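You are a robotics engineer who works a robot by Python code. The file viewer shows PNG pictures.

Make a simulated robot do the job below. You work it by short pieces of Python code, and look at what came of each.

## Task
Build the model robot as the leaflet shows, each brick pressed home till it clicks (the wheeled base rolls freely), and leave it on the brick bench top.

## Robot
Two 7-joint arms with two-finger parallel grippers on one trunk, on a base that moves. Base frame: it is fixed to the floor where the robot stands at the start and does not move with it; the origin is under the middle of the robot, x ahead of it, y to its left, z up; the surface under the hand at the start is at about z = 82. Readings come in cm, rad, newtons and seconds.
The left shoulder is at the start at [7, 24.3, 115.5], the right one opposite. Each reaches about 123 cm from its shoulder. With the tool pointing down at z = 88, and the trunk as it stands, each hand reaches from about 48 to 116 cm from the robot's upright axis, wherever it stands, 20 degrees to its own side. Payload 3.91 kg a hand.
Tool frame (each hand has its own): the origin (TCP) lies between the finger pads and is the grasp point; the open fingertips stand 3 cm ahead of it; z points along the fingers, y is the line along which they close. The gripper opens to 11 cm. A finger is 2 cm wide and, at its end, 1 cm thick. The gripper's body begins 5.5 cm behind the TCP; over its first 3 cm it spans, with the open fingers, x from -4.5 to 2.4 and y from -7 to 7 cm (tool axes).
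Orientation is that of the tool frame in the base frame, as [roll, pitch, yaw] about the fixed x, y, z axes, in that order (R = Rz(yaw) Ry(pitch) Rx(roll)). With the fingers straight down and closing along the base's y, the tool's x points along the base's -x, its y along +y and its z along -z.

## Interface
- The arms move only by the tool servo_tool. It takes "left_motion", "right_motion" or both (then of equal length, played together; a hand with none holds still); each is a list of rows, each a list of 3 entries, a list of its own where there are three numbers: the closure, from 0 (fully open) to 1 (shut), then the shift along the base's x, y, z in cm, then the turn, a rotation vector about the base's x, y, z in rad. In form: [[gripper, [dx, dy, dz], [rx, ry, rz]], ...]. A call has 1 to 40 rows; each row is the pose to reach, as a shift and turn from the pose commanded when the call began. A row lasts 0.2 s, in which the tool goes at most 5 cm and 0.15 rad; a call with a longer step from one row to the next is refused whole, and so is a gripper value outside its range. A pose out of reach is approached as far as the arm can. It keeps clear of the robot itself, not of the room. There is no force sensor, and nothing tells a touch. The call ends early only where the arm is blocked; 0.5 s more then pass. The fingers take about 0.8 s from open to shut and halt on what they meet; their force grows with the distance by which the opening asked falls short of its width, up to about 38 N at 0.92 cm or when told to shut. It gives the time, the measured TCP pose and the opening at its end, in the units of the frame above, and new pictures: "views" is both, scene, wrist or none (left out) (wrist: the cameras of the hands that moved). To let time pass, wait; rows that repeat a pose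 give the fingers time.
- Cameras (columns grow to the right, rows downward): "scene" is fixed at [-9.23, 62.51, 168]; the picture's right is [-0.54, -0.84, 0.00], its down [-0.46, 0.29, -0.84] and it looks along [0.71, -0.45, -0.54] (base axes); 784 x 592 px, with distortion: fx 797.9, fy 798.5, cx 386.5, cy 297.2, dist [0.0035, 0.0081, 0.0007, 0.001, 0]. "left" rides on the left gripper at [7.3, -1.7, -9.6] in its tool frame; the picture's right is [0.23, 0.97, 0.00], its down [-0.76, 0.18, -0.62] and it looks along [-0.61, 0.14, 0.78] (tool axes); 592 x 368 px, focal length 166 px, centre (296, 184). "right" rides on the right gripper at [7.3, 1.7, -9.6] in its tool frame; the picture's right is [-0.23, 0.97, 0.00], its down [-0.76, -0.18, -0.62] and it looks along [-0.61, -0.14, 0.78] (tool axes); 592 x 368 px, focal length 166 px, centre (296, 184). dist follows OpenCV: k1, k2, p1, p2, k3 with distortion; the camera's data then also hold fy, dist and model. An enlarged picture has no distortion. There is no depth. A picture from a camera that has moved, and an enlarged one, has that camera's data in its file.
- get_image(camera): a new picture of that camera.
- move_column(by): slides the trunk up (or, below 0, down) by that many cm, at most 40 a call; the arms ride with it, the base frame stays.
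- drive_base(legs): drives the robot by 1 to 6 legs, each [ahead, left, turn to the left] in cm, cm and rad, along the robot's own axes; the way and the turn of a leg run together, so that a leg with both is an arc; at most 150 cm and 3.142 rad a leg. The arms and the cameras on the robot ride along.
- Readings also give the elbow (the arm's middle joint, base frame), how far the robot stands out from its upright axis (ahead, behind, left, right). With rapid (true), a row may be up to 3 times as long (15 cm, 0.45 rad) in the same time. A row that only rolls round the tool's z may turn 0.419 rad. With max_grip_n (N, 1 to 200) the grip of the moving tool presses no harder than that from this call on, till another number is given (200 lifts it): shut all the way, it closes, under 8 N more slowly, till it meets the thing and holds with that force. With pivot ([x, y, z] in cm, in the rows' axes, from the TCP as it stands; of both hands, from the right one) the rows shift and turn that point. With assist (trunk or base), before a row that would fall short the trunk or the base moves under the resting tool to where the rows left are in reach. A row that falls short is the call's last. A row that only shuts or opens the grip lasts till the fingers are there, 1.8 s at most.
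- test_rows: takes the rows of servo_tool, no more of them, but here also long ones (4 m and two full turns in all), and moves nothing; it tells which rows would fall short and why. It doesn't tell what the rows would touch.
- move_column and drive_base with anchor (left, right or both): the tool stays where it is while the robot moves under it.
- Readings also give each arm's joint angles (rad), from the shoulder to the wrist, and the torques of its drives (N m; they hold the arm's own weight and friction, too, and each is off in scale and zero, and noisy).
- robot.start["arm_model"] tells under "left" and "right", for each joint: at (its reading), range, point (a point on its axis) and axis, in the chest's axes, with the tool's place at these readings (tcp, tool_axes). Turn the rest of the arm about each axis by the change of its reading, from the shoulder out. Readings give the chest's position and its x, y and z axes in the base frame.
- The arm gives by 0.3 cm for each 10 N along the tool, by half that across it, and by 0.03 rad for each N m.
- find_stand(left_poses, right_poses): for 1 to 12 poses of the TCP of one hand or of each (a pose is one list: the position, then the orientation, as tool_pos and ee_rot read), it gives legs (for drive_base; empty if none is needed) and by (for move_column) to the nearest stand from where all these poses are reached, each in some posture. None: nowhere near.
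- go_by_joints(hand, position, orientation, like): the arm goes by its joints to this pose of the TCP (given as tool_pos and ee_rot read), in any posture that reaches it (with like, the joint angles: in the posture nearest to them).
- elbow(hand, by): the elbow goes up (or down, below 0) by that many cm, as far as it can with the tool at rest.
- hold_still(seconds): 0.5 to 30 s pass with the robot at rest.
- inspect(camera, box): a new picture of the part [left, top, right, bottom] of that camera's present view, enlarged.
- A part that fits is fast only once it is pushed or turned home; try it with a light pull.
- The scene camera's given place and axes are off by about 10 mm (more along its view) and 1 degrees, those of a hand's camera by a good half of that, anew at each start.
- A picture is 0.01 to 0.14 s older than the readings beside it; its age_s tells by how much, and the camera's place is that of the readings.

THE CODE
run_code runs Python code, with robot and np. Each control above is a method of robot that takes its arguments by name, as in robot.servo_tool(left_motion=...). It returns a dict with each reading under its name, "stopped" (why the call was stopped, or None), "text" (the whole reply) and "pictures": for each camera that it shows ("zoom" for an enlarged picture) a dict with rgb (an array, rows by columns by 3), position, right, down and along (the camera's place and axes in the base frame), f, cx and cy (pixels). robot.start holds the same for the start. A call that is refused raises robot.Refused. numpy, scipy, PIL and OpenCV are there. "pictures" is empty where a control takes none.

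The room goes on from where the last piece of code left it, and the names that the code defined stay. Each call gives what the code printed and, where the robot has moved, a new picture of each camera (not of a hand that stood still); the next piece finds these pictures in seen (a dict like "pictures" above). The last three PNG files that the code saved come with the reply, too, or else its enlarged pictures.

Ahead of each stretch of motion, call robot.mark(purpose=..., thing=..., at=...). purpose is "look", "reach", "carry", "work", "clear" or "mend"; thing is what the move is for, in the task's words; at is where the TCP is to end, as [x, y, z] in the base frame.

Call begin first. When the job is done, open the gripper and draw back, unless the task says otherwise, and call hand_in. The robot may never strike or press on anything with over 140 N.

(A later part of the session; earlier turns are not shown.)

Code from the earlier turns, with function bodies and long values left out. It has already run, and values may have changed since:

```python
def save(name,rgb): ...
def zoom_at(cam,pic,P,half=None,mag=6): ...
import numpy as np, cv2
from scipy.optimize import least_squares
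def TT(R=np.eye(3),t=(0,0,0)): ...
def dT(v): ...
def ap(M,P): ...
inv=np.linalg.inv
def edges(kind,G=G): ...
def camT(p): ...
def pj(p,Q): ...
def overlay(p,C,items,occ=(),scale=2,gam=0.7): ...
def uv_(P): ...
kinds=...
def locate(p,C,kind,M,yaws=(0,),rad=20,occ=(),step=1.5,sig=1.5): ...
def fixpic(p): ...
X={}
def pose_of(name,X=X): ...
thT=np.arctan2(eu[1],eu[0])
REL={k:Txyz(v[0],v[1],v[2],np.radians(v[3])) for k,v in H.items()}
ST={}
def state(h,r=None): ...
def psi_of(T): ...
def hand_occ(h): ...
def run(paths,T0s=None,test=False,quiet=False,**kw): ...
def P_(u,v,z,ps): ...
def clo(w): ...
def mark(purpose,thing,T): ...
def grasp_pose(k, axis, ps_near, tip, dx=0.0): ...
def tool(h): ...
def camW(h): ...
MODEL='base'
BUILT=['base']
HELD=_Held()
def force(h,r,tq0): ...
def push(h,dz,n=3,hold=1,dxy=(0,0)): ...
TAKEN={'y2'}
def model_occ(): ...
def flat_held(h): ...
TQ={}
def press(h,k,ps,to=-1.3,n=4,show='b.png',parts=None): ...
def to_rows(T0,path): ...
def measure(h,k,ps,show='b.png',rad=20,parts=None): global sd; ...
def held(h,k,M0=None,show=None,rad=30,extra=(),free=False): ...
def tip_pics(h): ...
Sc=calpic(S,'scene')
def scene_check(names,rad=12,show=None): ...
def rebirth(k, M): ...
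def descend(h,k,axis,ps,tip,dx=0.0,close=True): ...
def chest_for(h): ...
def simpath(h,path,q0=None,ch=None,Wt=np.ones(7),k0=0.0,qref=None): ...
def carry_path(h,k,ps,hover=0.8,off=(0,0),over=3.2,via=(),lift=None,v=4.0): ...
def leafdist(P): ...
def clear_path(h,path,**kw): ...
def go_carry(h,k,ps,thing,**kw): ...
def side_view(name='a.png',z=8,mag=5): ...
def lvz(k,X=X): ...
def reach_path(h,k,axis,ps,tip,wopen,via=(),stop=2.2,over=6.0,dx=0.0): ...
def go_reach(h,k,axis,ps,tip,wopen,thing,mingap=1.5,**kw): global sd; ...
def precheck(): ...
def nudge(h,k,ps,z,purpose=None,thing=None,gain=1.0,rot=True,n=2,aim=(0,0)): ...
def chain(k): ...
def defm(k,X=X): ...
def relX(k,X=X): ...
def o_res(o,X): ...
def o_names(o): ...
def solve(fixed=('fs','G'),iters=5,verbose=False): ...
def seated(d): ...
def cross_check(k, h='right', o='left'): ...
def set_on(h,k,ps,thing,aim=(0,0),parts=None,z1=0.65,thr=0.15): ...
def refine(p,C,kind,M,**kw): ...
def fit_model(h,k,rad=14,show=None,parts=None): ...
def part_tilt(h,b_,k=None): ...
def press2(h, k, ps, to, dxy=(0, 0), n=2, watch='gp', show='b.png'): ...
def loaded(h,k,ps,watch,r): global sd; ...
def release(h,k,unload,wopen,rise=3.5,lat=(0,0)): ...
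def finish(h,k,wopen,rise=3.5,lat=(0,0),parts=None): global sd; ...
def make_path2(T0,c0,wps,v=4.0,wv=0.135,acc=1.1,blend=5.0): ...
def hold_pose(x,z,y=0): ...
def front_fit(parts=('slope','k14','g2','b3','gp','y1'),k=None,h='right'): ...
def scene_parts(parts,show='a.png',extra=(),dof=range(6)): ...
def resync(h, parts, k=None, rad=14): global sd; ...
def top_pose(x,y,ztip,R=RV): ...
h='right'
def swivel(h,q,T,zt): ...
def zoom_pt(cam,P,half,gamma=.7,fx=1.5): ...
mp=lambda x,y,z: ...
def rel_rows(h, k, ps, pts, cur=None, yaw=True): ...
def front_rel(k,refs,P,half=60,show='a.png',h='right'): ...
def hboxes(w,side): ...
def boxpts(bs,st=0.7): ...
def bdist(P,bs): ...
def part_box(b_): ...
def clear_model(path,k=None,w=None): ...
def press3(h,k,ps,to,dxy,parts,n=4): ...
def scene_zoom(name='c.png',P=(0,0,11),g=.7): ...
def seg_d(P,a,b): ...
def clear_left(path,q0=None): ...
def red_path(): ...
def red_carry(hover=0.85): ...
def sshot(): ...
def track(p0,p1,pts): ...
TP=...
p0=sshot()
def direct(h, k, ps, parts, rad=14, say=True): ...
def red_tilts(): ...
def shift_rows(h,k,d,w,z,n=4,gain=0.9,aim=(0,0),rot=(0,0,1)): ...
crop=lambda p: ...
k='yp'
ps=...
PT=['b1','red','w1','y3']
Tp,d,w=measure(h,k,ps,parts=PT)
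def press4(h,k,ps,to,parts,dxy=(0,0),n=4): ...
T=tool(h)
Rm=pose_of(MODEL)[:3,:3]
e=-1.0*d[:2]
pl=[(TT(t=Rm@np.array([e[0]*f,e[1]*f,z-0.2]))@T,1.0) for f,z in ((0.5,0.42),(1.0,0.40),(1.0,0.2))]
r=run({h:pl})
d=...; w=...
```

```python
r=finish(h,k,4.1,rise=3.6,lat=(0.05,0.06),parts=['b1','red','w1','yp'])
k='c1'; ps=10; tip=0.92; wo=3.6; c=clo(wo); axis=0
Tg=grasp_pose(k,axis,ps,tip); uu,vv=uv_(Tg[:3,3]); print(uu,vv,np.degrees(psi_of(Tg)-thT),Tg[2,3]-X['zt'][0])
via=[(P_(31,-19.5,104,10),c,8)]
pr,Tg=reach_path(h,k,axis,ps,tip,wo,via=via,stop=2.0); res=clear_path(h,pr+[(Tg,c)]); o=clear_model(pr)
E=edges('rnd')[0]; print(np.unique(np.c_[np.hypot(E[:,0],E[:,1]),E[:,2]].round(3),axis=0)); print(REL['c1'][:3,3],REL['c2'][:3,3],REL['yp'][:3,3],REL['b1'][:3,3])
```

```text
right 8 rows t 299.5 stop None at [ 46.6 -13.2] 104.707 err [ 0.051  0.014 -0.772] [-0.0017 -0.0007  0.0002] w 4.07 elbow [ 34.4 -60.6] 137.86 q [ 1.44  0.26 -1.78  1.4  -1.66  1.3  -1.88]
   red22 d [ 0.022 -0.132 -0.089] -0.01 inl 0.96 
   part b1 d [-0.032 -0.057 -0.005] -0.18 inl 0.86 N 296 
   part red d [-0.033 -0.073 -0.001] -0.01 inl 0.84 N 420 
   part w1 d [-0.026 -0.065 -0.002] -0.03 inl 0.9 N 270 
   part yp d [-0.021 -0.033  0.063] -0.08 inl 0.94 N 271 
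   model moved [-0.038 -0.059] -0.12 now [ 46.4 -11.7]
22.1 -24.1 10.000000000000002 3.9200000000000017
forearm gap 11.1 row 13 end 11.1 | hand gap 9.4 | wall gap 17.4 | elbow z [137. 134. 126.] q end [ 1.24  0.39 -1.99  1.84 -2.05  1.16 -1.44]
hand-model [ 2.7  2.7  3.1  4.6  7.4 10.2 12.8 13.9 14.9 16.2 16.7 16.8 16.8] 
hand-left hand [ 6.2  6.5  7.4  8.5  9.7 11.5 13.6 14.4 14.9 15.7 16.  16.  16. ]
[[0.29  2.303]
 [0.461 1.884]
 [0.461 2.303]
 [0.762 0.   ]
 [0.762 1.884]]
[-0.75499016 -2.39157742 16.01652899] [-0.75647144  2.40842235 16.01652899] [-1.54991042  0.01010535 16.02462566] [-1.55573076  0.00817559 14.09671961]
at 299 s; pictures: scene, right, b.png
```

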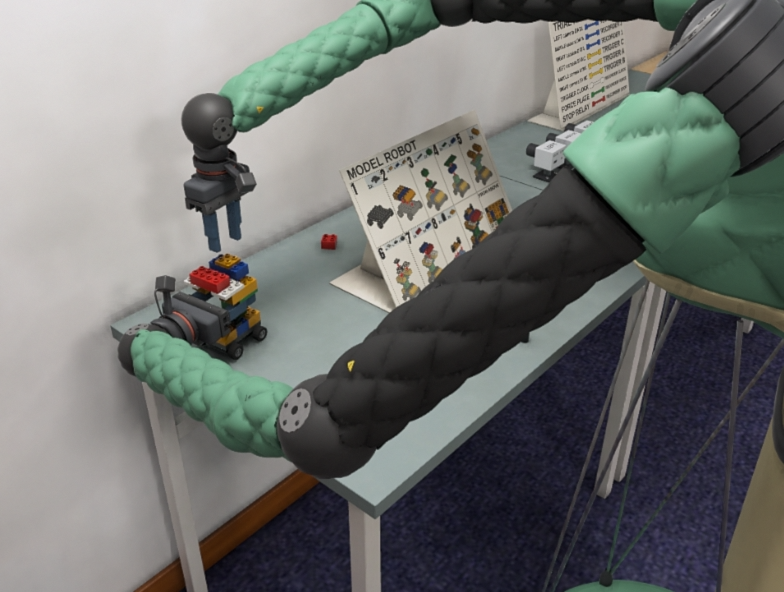

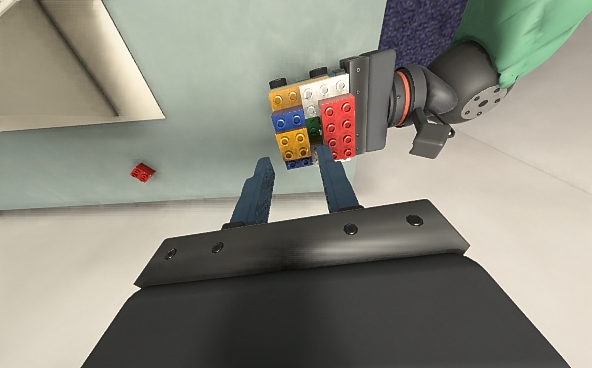

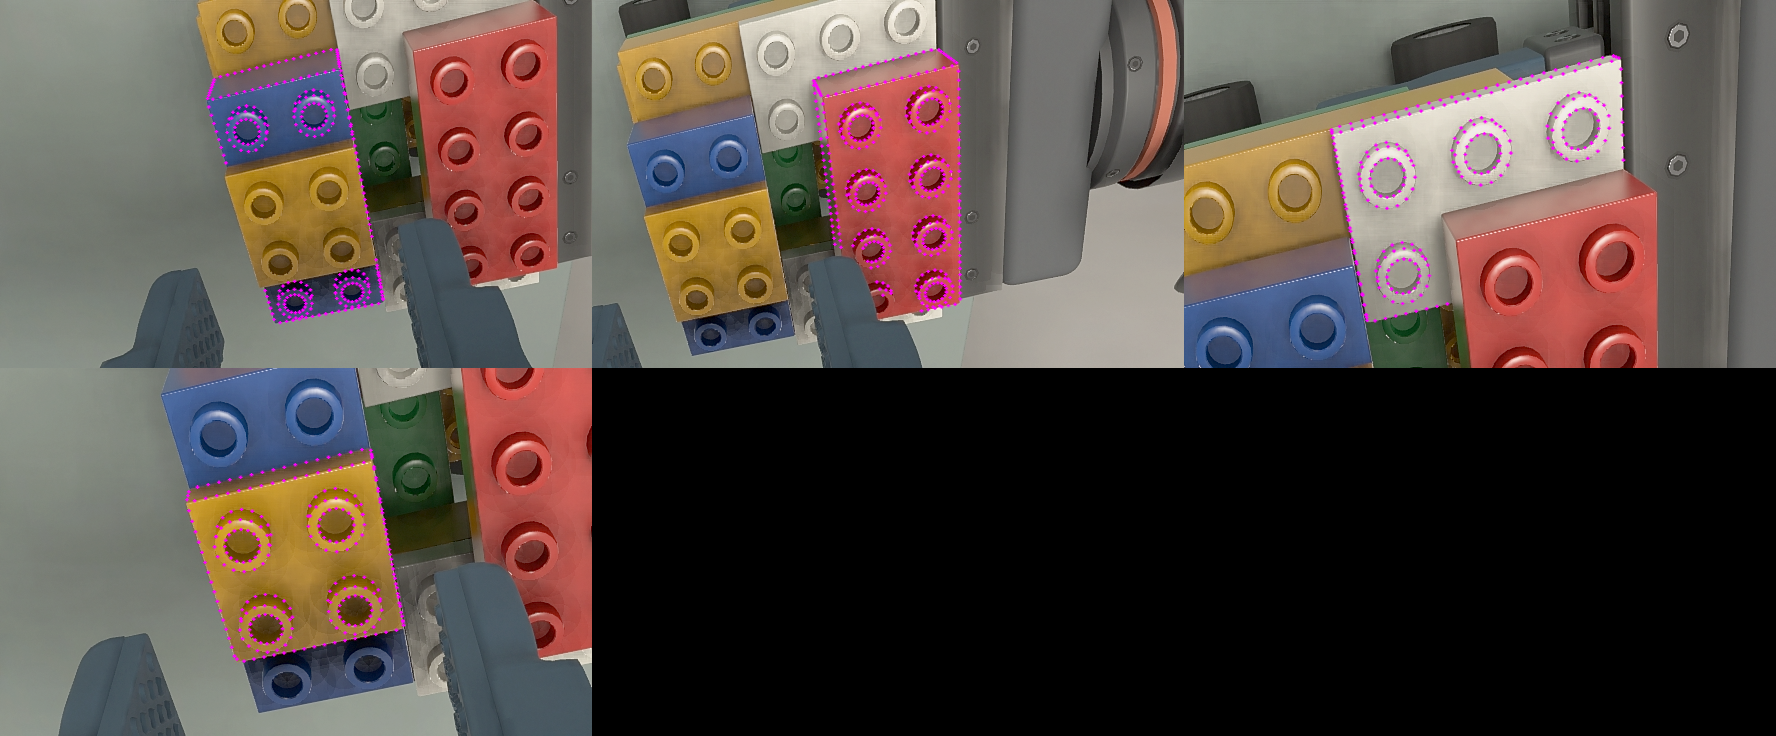

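```python
def scene_crop(P,name='a.png',hw=130,hh=90,fx=4,g=.7):
    p=zoom_at('scene',Sc,mp(*P)); C=camT(fixpic(p))@dT(X['scene']); u=pj(fixpic(p),ap(inv(C),mp(*P)[None]))[0].astype(int)
    im=(255*(p['rgb']/255.)**g).astype(np.uint8)[max(0,u[1]-hh):u[1]+hh,max(0,u[0]-hw):u[0]+hw]
    save(name,cv2.resize(im,None,fx=fx,fy=fx,interpolation=cv2.INTER_CUBIC))
scene_crop((-1,0,16),hw=150,hh=110)
```

```text
at 299 s; pictures: a.png
```

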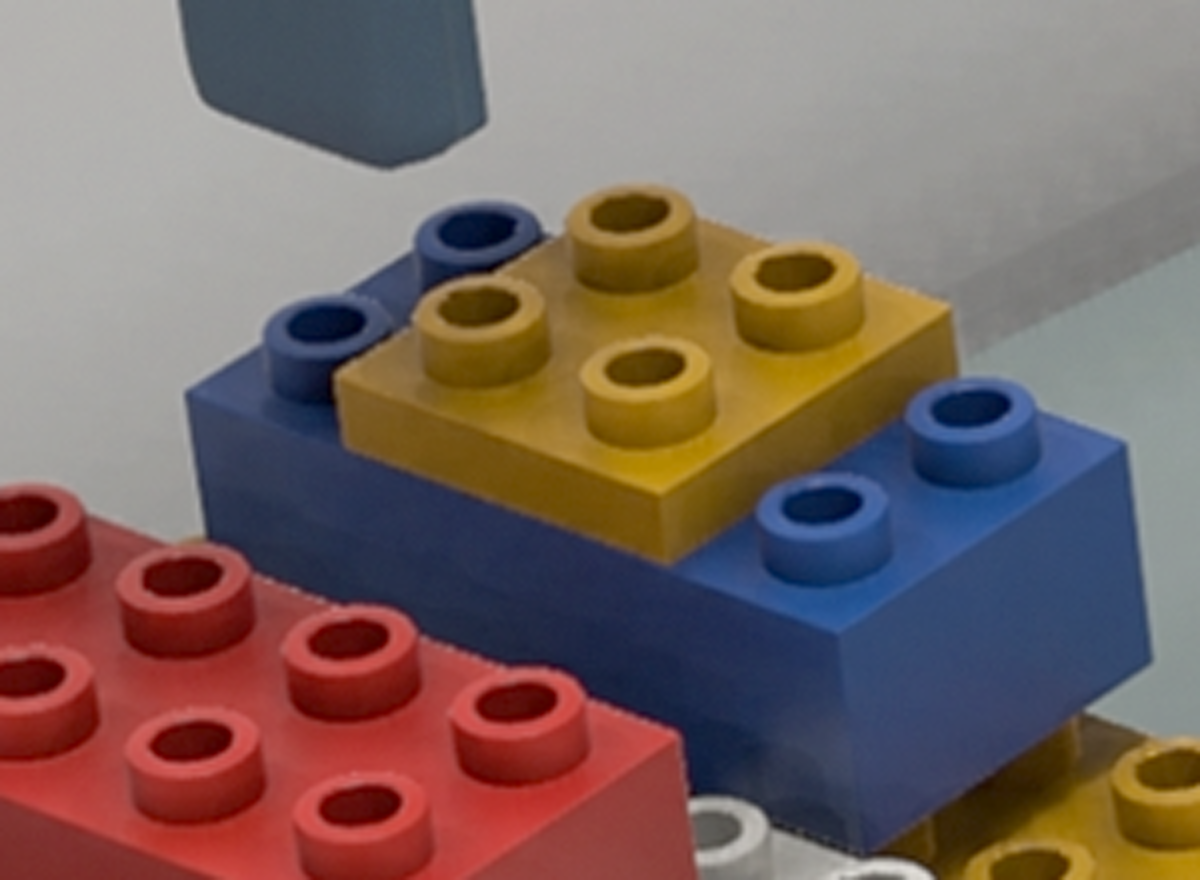

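```python
ok=go_reach(h,k,axis,ps,tip,wo,'black round brick (far antenna)',via=via,stop=2.0)
print((inv(tool(h))@pose_of(k))[:3,3].round(3))
```

```text
forearm gap 11.8 row 12 end 11.8 | hand gap 10.0 | wall gap 17.4 | elbow z [137. 135. 127.] q end [ 1.26  0.4  -1.98  1.87 -2.03  1.18 -1.43]
13 rows: every row is in reach
right 13 rows t 302.4 stop None at [ 22. -24.] 87.975 err [-0.072  0.086  0.106] [ 0.0022 -0.0032  0.0033] w 3.71 elbow [ 32.  -68.5] 128.29 q [ 1.26  0.39 -1.98  1.86 -2.04  1.17 -1.43]
   c1 d [-0.076 -0.022  0.246] -0.0 inl 0.75 
piece seen at its place: True psi 10.2
[ 0.028 -0.109  5.863]
at 302 s; pictures: scene, right, b.png
```

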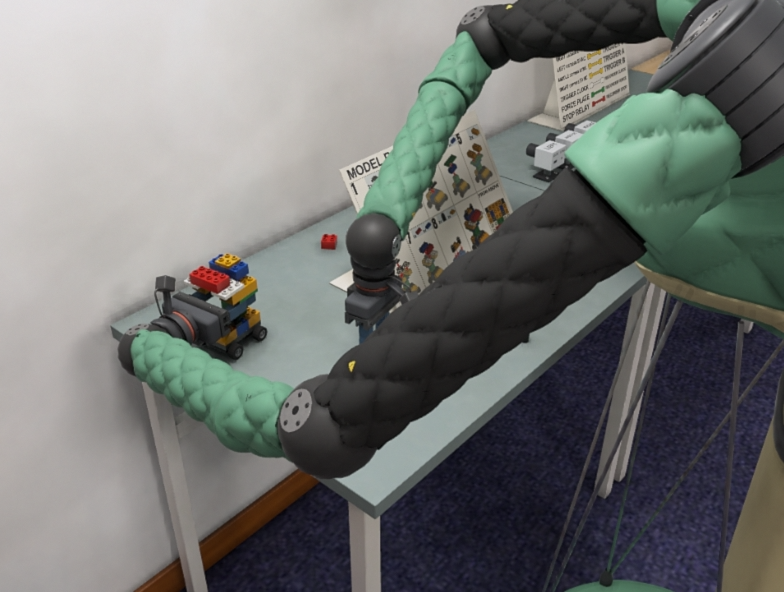

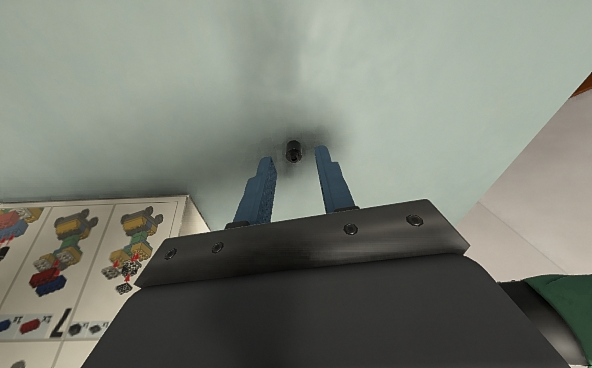

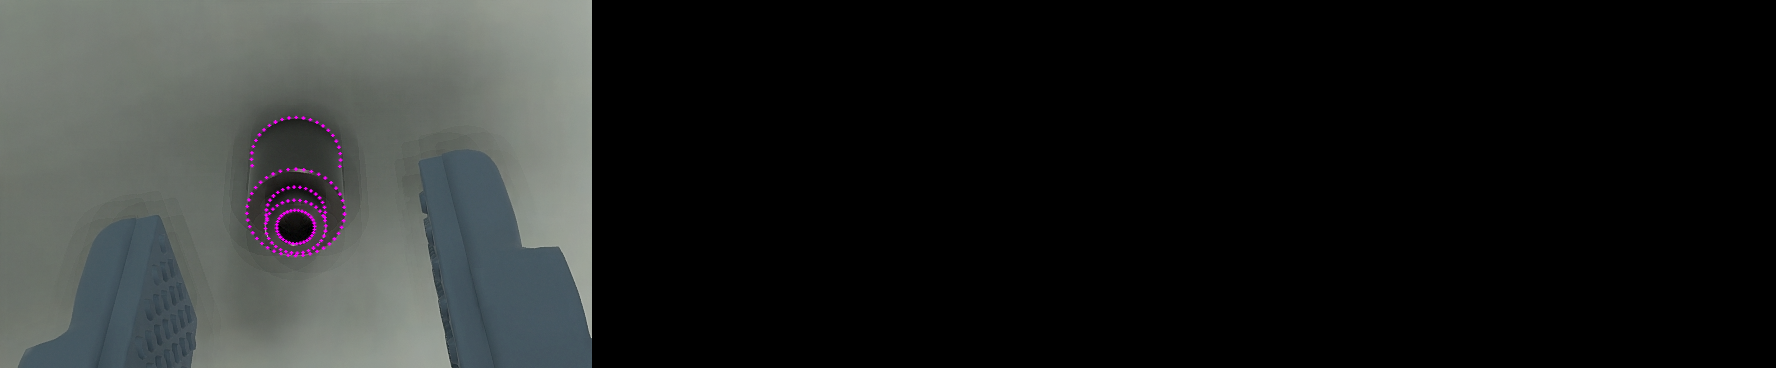

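```python
r=descend(h,k,axis,ps,tip); TAKEN.add(k)
print('tip over table by reading',r['right_tool_pos'][2]-81.94-3)
M=held(h,k,pose_of(k),show='a.png',rad=36)
```

```text
right 4 rows t 304.0 stop None at [ 21.9 -24.3] 85.937 err [-0.055 -0.239  0.068] [-0.001   0.0011 -0.007 ] w 1.44 elbow [ 31.6 -68.3] 127.19 q [ 1.24  0.39 -1.99  1.84 -2.06  1.16 -1.43]
tip over table by reading 0.8799999999999955
  held c1 in tool [-0.131 -0.018  3.988] yaw -153.67 free dz 0.079 tilt [-0.0173  0.0004] inl 0.74 med 0.59 | world z 0.0 tilt [0. 0.]
at 304 s; pictures: scene, right, a.png
```

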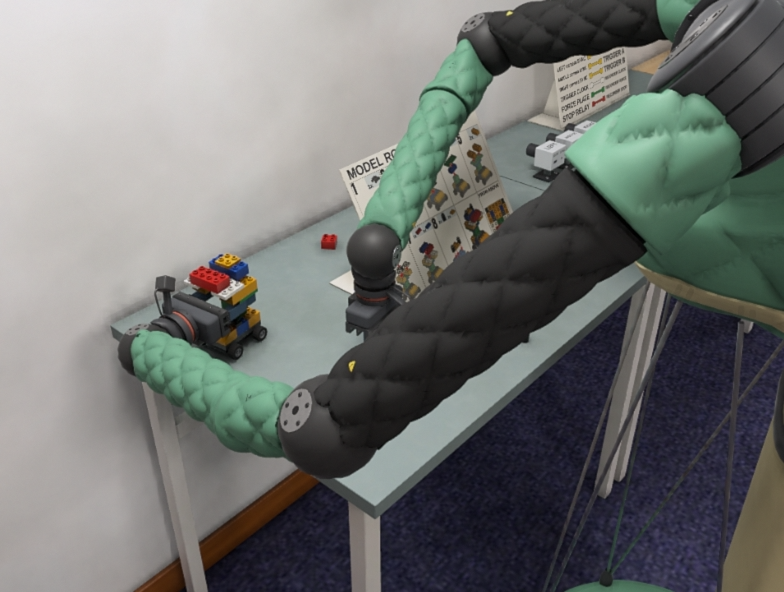

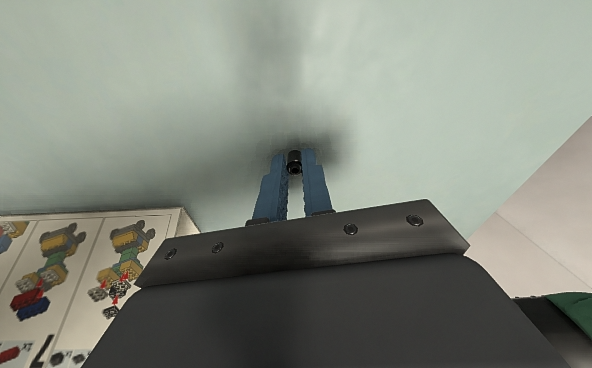

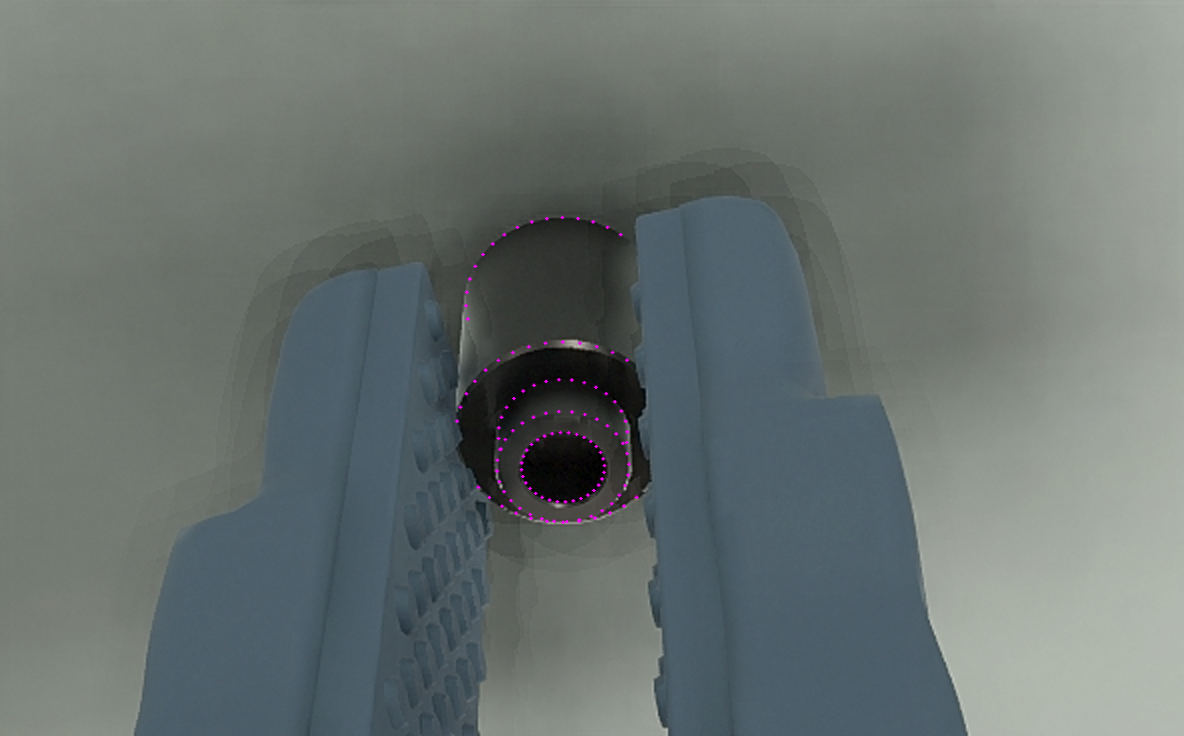

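```python
M0=tool(h)@TT(t=(0,0,0))@HELD[h]; Hh=HELD[h].copy(); Hh[:3,3]+=np.array([7.3+0.13,1.7,-13.6])/13.6*0.05; HELD[h]=Hh
M=held(h,k,rad=6)
via=[(P_(31,-20,105,10),1,8)]
pc,Tp=carry_path(h,k,ps,via=via,lift=12,over=3.8,hover=1.0,off=(0,-0.08)); res=clear_path(h,pc); o=clear_model(pc,k,1.5); print(np.degrees(psi_of(Tp)-thT))
assert o[:-3].min()>1.5
r=go_carry(h,k,ps,'black round brick (far antenna)',via=via,lift=12,over=3.8,hover=1.0,off=(0,-0.08))
PT=['b1','red','yp','w1']
Tp,d,w=measure(h,k,ps,parts=PT); d,w=direct(h,k,ps,PT); scene_crop((-0.8,-2.4,17.3),hw=130,hh=110)
```

```text
held c1 in tool [-0.105 -0.009  3.938] yaw -153.67 free dz 0.006 tilt [0.0092 0.006 ] inl 0.71 med 0.68 | world z 0.05 tilt [-0. -0.]
forearm gap 11.5 row 0 end 16.0 | hand gap 9.5 | wall gap 14.7 | elbow z [127. 138. 136.] q end [ 1.42  0.21 -1.79  1.27 -1.64  1.29 -1.95]
hand-model [16.9 16.9 16.9 16.8 16.7 16.5 15.  12.3  9.7  6.8  4.5  3.5  3.6  2.7  1.4  0.9] 
hand-left hand [16.2 16.2 16.2 16.5 16.9 17.2 16.2 13.9 11.8 10.1  9.2  8.1  7.4  6.6  6.4  6. ]
piece [20.3 20.3 20.3 20.4 19.9 17.9 15.2 12.3  9.4  6.5  3.8  2.6  2.7  1.7  0.4  0.1]
8.69754916792098
forearm gap 11.5 row 0 end 16.0 | hand gap 9.5 | wall gap 14.7 | elbow z [127. 138. 136.] q end [ 1.42  0.21 -1.79  1.27 -1.64  1.29 -1.95]
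16 rows: every row is in reach
right 16 rows t 307.5 stop None at [ 49.  -12.1] 102.983 err [0.12  0.025 0.08 ] [-0.0002  0.0046  0.0079] w 1.42 elbow [ 33.9 -58.7] 136.56 q [ 1.42  0.22 -1.78  1.29 -1.65  1.29 -1.95]
  held c1 in tool [-0.103 -0.016  3.938] yaw -153.67 free dz 0.023 tilt [ 0.0006 -0.002 ] inl 0.74 med 0.44 | world z 17.096 tilt [0.0046 0.0003]
   red22 d [ 0.004 -0.043  0.063] 0.07 inl 0.97 
   part b1 d [0.027 0.089 0.062] 0.1 inl 0.83 N 242 
   part red d [0.038 0.098 0.083] 0.04 inl 0.81 N 498 
   part yp d [0.038 0.086 0.078] 0.07 inl 0.82 N 270 
   part w1 d [0.039 0.095 0.057] 0.14 inl 0.78 N 258 
   model moved [-0.013  0.082] 0.08 now [ 46.3 -11.7]
  >> off target (model frame) xyz [-0.03  -0.286  0.957] rot [ 0.004  -0.0014  0.0066]
  direct: ['b1', 'red', 'yp', 'w1'] model shift [-0. -0.  0. -0.] => off [-0.029 -0.286  0.957] rot [ 0.004  -0.0014  0.0066]
at 308 s; pictures: scene, right, b.png, a.png
```

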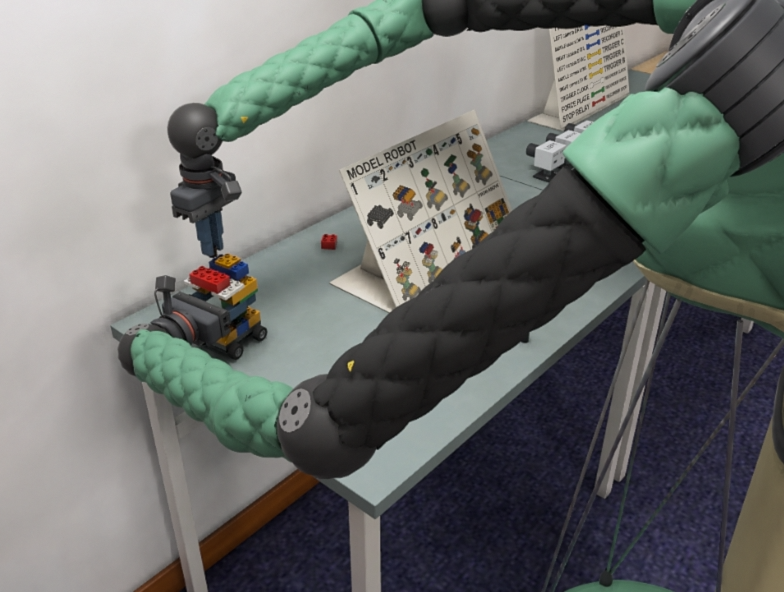

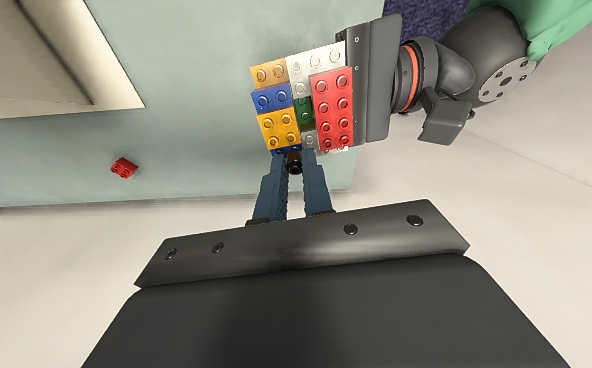

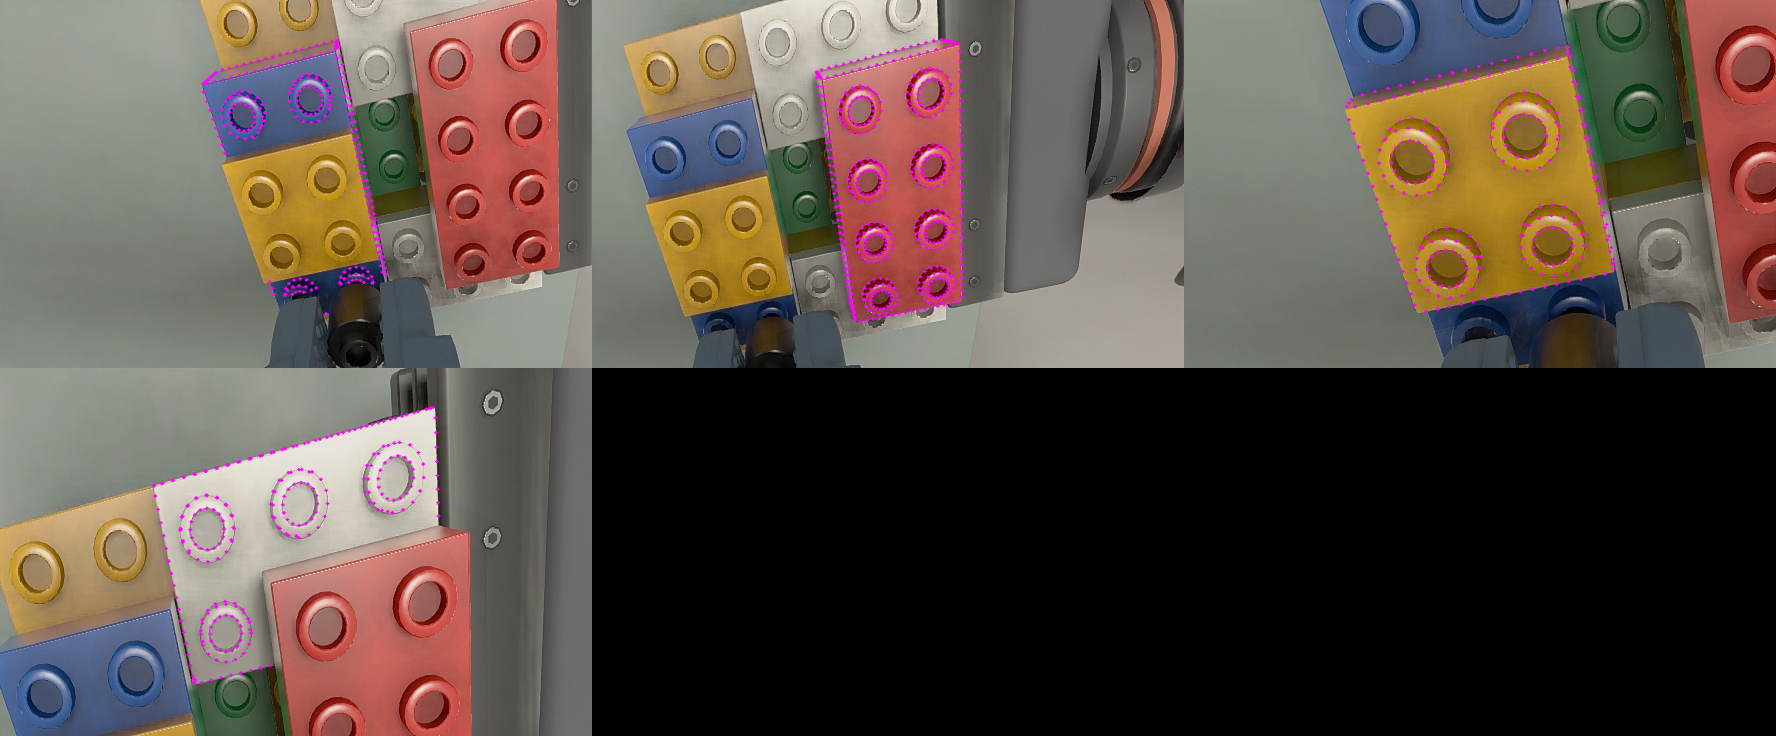

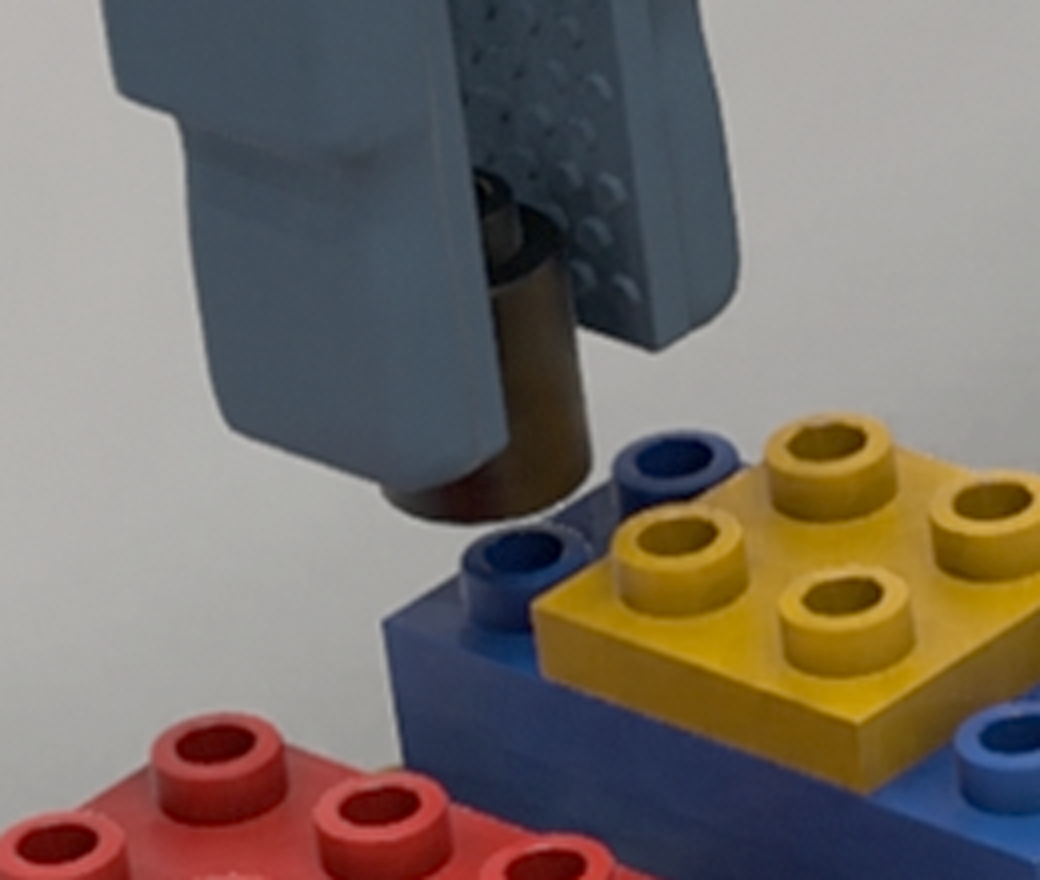

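```python
def scene_rel(k,d,parts=('b1','yp','red'),show='a.png'):
    # where the fixed camera sees the held round brick, against the offset d that the hand camera gave
    Mm=pose_of(MODEL); p=fixpic(zoom_at('scene',Sc,mp(-0.8,0,16))); C=camT(p)@dT(X['scene'])
    Mh0=tool(h)@HELD[h]; Mh=Mh0.copy(); Mh[:3,3]=mp(*(REL[k][:3,3]+d)); sh=Mh[:3,3]-Mh0[:3,3]
    Bo,To=hand_occ(h); ho=[(Bo,TT(t=sh)@To)]; items=[(b_,Mm@REL[b_]) for b_ in BUILT]+[(k,Mh)]; res={}; ov=[]; ob=[]
    for b_,M0 in [it for it in items if it[0] in parts]:
        occ=ho+[(kinds[c_],M) for c_,M in items if c_!=b_]
        M=locate(p,C,kinds[b_],M0,rad=12,occ=occ); M,info=refine(p,C,kinds[b_],M,dof=(0,1),ws=(3,2,1.5),occ=occ); ob.append((b_,info,M0))
    def f(x,ob): return np.concatenate([((pj(p,ap(inv(C)@M0,edges(kinds[b_])[0][i_['idx']])+[x[0],x[1],0])-i_['q'])*i_['n']).sum(1) for b_,i_,M0 in ob])
    s=least_squares(f,np.zeros(2),args=(ob,)); s=least_squares(f,s.x,args=(ob,),loss='cauchy',f_scale=.5,x_scale=.05); C2=C@TT(t=(-s.x[0],-s.x[1],0))
    occ=ho+[(kinds[c_],M) for c_,M in items if c_!=k]
    M=locate(p,C2,'rnd',Mh,rad=8,occ=occ,step=1); M,info=refine(p,C2,'rnd',M,dof=(0,1),ws=(3,2,1.5),occ=occ)
    ray=Mh[:3,3]-C2[:3,3]; ray/=np.linalg.norm(ray); e=M[:3,3]-Mh[:3,3]; e-=ray*(e@ray)
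    rr=Mh[:3,3]+[0,0,1.5]-camW(h)[:3,3]; rr/=np.linalg.norm(rr); rp=rr-ray*(rr@ray); t=(e@rp)/(rp@rp)
    print('  scene: differs by',(Mm[:3,:3].T@e).round(3),'inl',round(info['inl'],2),info['N'],'| along hand ray',round(t,3),'left over',np.linalg.norm(e-t*rp).round(3),'=> off',(d+Mm[:3,:3].T@(t*rr)).round(3))
    if show:
        im=overlay(p,C2,[('rnd',M)]+[(kinds[b_],M0) for b_,_,M0 in ob],occ=ho,scale=4); u=(4*pj(p,ap(inv(C2),Mh[:3,3][None]))[0]).astype(int); save(show,im[max(0,u[1]-400):u[1]+400,max(0,u[0]-500):u[0]+500])
    return t*rr
cor=scene_rel(k,d)
```

```text
scene: differs by [ 0.002 -0.009  0.01 ] inl 0.9 41 | along hand ray -0.011 left over 0.012 => off [-0.028 -0.28   0.966]
at 308 s; pictures: a.png
```

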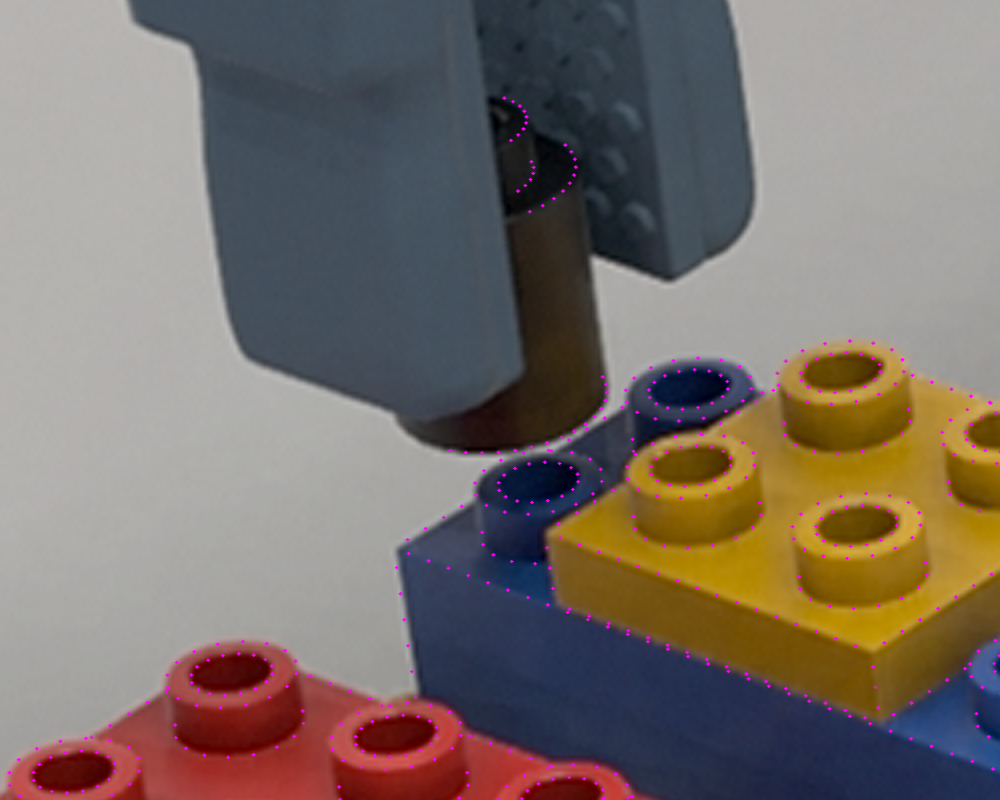

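```python
mark('work','black round brick (far antenna)',Tp)
r=shift_rows(h,k,d,w,0.6,n=2,gain=0.9,aim=(0,-0.06),rot=(0.5,0,0))
M=held(h,k,rad=6,extra=model_occ()); d,w=direct(h,k,ps,PT,rad=24); cor=scene_rel(k,d)
```

```text
right 2 rows t 308.2 stop None at [ 48.7 -12. ] 102.603 err [-0.131  0.123  0.1  ] [-0.0018  0.0003 -0.0031] w 1.42 elbow [ 33.7 -58.5] 136.55 q [ 1.41  0.22 -1.78  1.29 -1.66  1.29 -1.94]
  held c1 in tool [-0.103 -0.013  3.937] yaw -153.67 free dz 0.064 tilt [-0.0051  0.0046] inl 0.69 med 0.54 | world z 16.716 tilt [0.0028 0.0014]
  direct: ['b1', 'red', 'yp', 'w1'] model shift [ 0.098 -0.002  0.187 -0.003] => off [ 0.07  -0.013  0.514] rot [0.0031 0.0001 0.0061]
  scene: differs by [ 0.01  -0.016  0.009] inl 0.85 40 | along hand ray -0.002 left over 0.021 => off [ 0.071 -0.012  0.516]
at 308 s; pictures: scene, right, a.png
```

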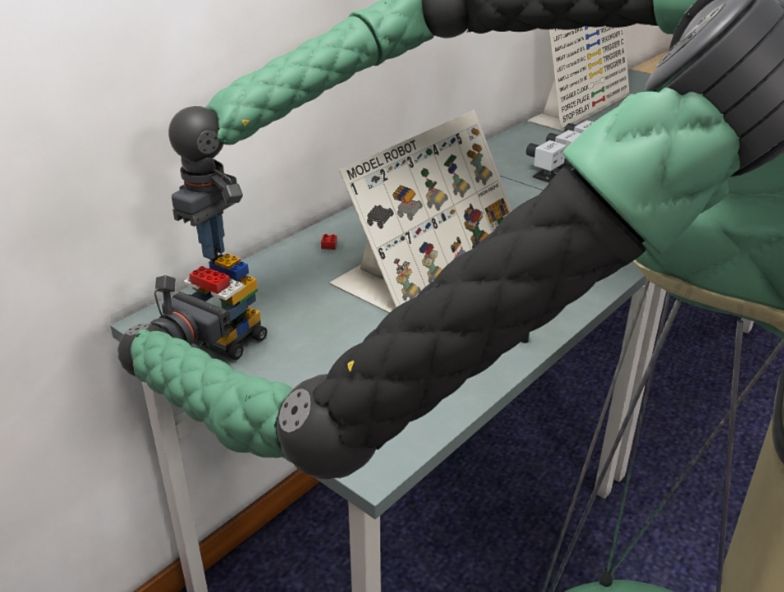

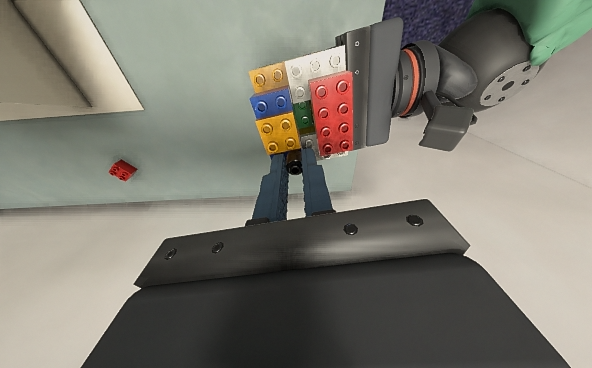

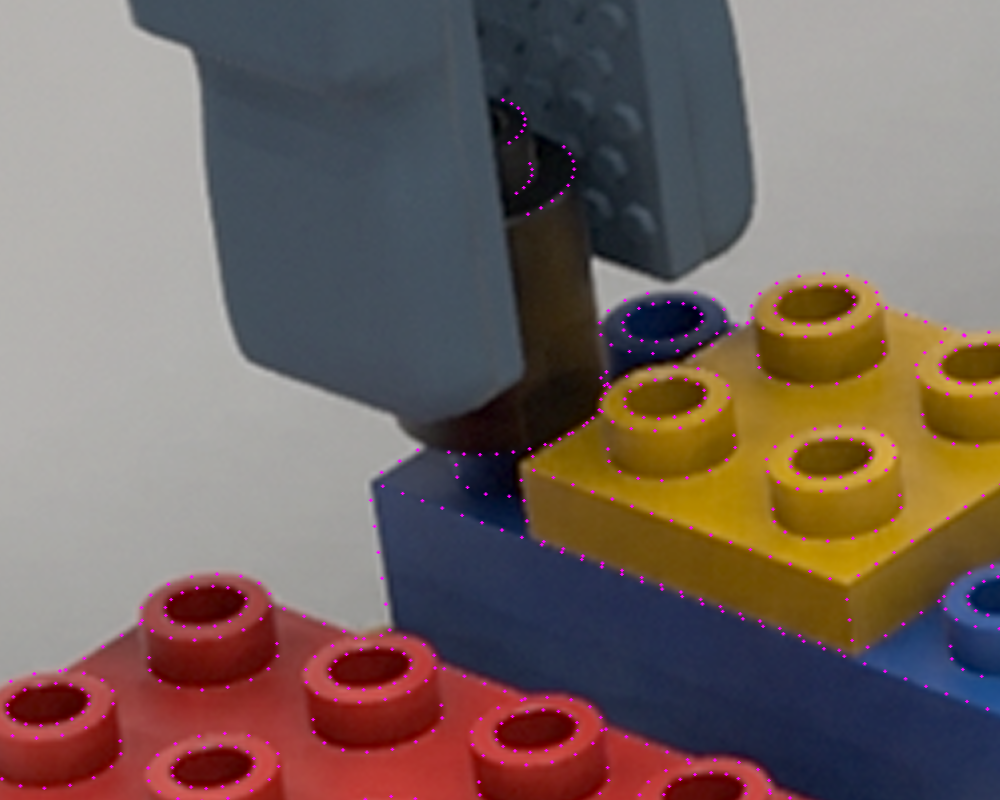

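```python
ST[h]['cmd_z']=d[2]
T=tool(h); Rm=pose_of(MODEL)[:3,:3]; e=-0.9*d[:2]
pl=[(TT(t=Rm@np.array([e[0]*f,e[1]*f,z-d[2]]))@T,1.0) for f,z in ((1.0,0.5),(1.0,0.36),(1.0,0.2))]
r=run({h:pl}); ST[h]['cmd_z']=0.2
M=held(h,k,rad=6,extra=model_occ()); d,w=direct(h,k,ps,PT,rad=24); cor=scene_rel(k,d); print('force',force(h,r,TQ[h]),seated(d))
```

```text
right 3 rows t 309.2 stop None at [ 48.7 -12.1] 102.247 err [-0.015 -0.041 -0.042] [ 0.0008 -0.0004  0.0011] w 1.42 elbow [ 34.1 -58.5] 136.12 q [ 1.41  0.22 -1.78  1.29 -1.66  1.29 -1.94]
  held c1 in tool [-0.104 -0.007  3.937] yaw -153.67 free dz 0.145 tilt [0.0139 0.0103] inl 0.66 med 0.65 | world z 16.361 tilt [0.0024 0.0006]
  direct: ['b1', 'red', 'yp', 'w1'] model shift [ 0.068  0.012  0.027 -0.002] => off [0.012 0.013 0.317] rot [ 0.0024 -0.0005  0.0063]
  scene: differs by [ 0.227 -0.125 -0.112] inl 0.38 24 | along hand ray 0.398 left over 0.164 => off [-0.035 -0.192 -0.021]
force [-0.4 -1.4  3.6] True
at 309 s; pictures: scene, left, a.png
```

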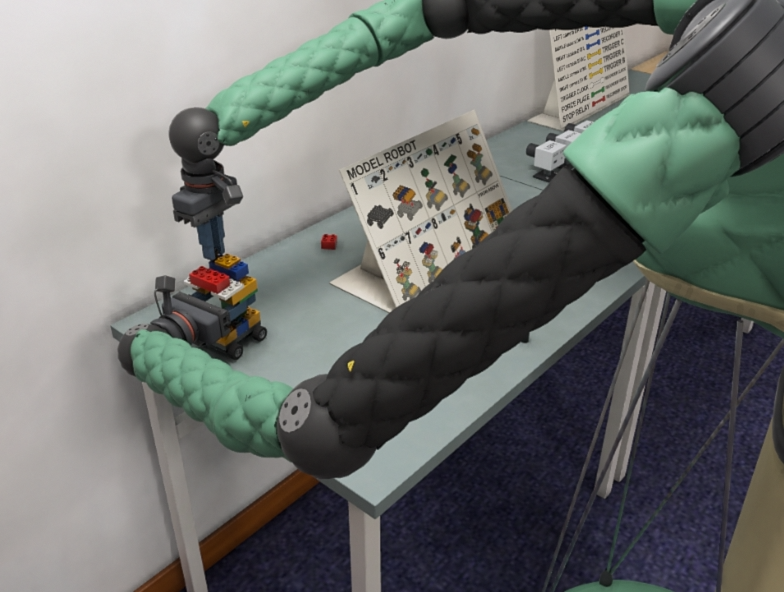

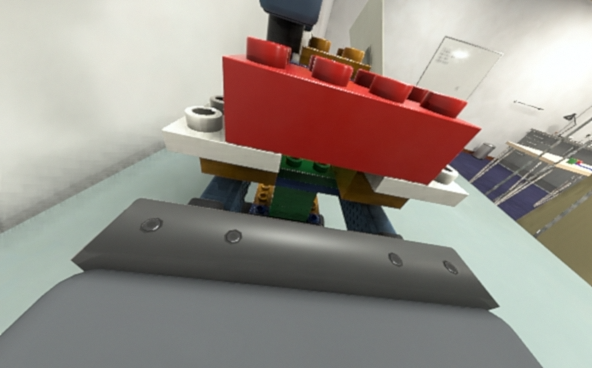

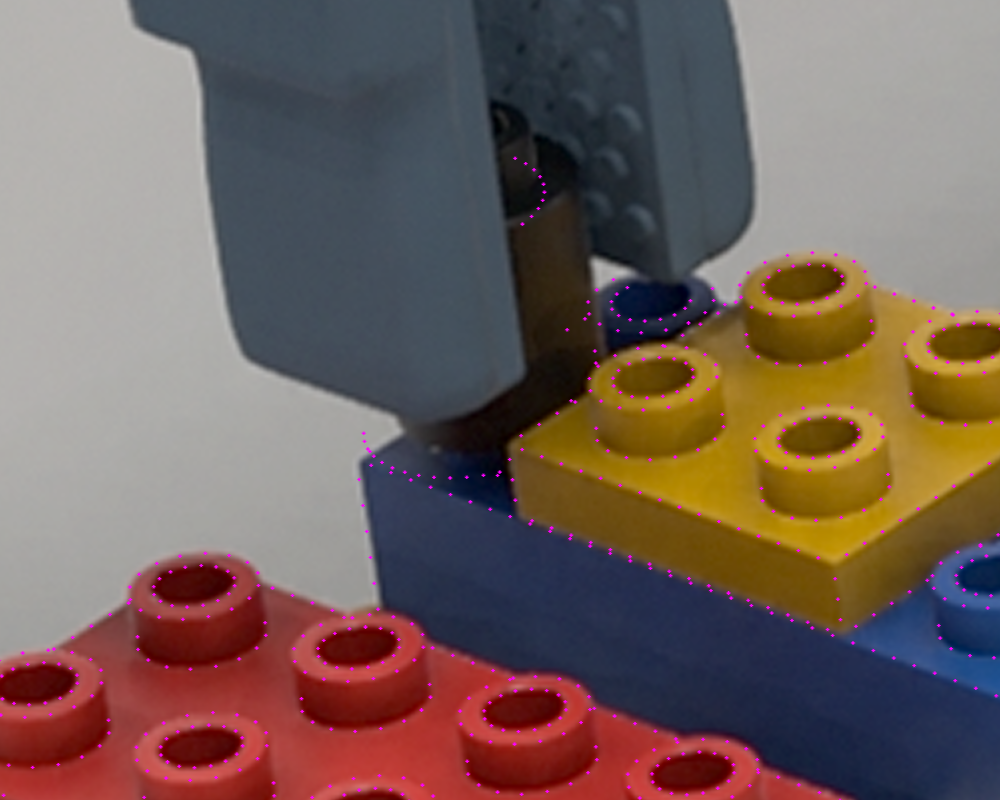

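```python
TP3=dict(TP); TP3.update({'b1 near':(-0.05,3.15,16.0),'yp':(-0.05,1.55,16.6)}); p3=sshot()
r=push(h,ST[h]['cmd_z']+0.3,n=3,hold=0); ST[h]['cmd_z']=-0.3
M=held(h,k,rad=5,extra=model_occ()); d,w=direct(h,k,ps,PT,rad=24); ST[h]['gap']=d[2]; print('force',force(h,r,TQ[h])); track(p3,sshot(),TP3)
scene_crop((-0.8,-2.4,16.6),hw=110,hh=90,g=.5,fx=5); state('left',r); save('b.png',zoom_pt('left',mp(-0.8,-2.4,16.5),50,fx=2,gamma=.55))
```

```text
right 3 rows t 310.2 stop None at [ 48.7 -12.1] 101.881 err [ 0.054 -0.045  0.134] [-0.0011  0.0005  0.0008] w 1.42 elbow [ 33.9 -58.3] 136.25 q [ 1.41  0.22 -1.78  1.28 -1.66  1.28 -1.95]
  TILTED IN HAND [0.027 0.01 ]
  held c1 in tool [0.131 0.039 3.66 ] yaw -153.66 free dz 0.1 tilt [0.0274 0.0096] inl 0.79 med 0.43 | world z 16.273 tilt [0.0303 0.0111]
  direct: ['b1', 'red', 'yp', 'w1'] model shift [ 0.006 -0.002  0.008  0.001] => off [0.045 0.237 0.249] rot [ 0.0322 -0.0032  0.0043]
force [-0.7  0.4  6.5]
  moved (right, up) cm: {'y3 rear top': (0.0, 0.007, 0.999), 'gp rear': (0.0, 0.007, 0.998), 'y3 front low': (0.0, 0.007, 0.999), 'w1 front': (0.0, 0.007, 1.0), 'y2 stud': (0.008, -0.0, 0.996), 'w2 front': (0.0, -0.0, 0.999), 'b1 near': (-0.007, 0.029, 0.993), 'yp': (-0.014, 0.022, 0.997)}
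at 310 s; pictures: scene, right, a.png, b.png
```

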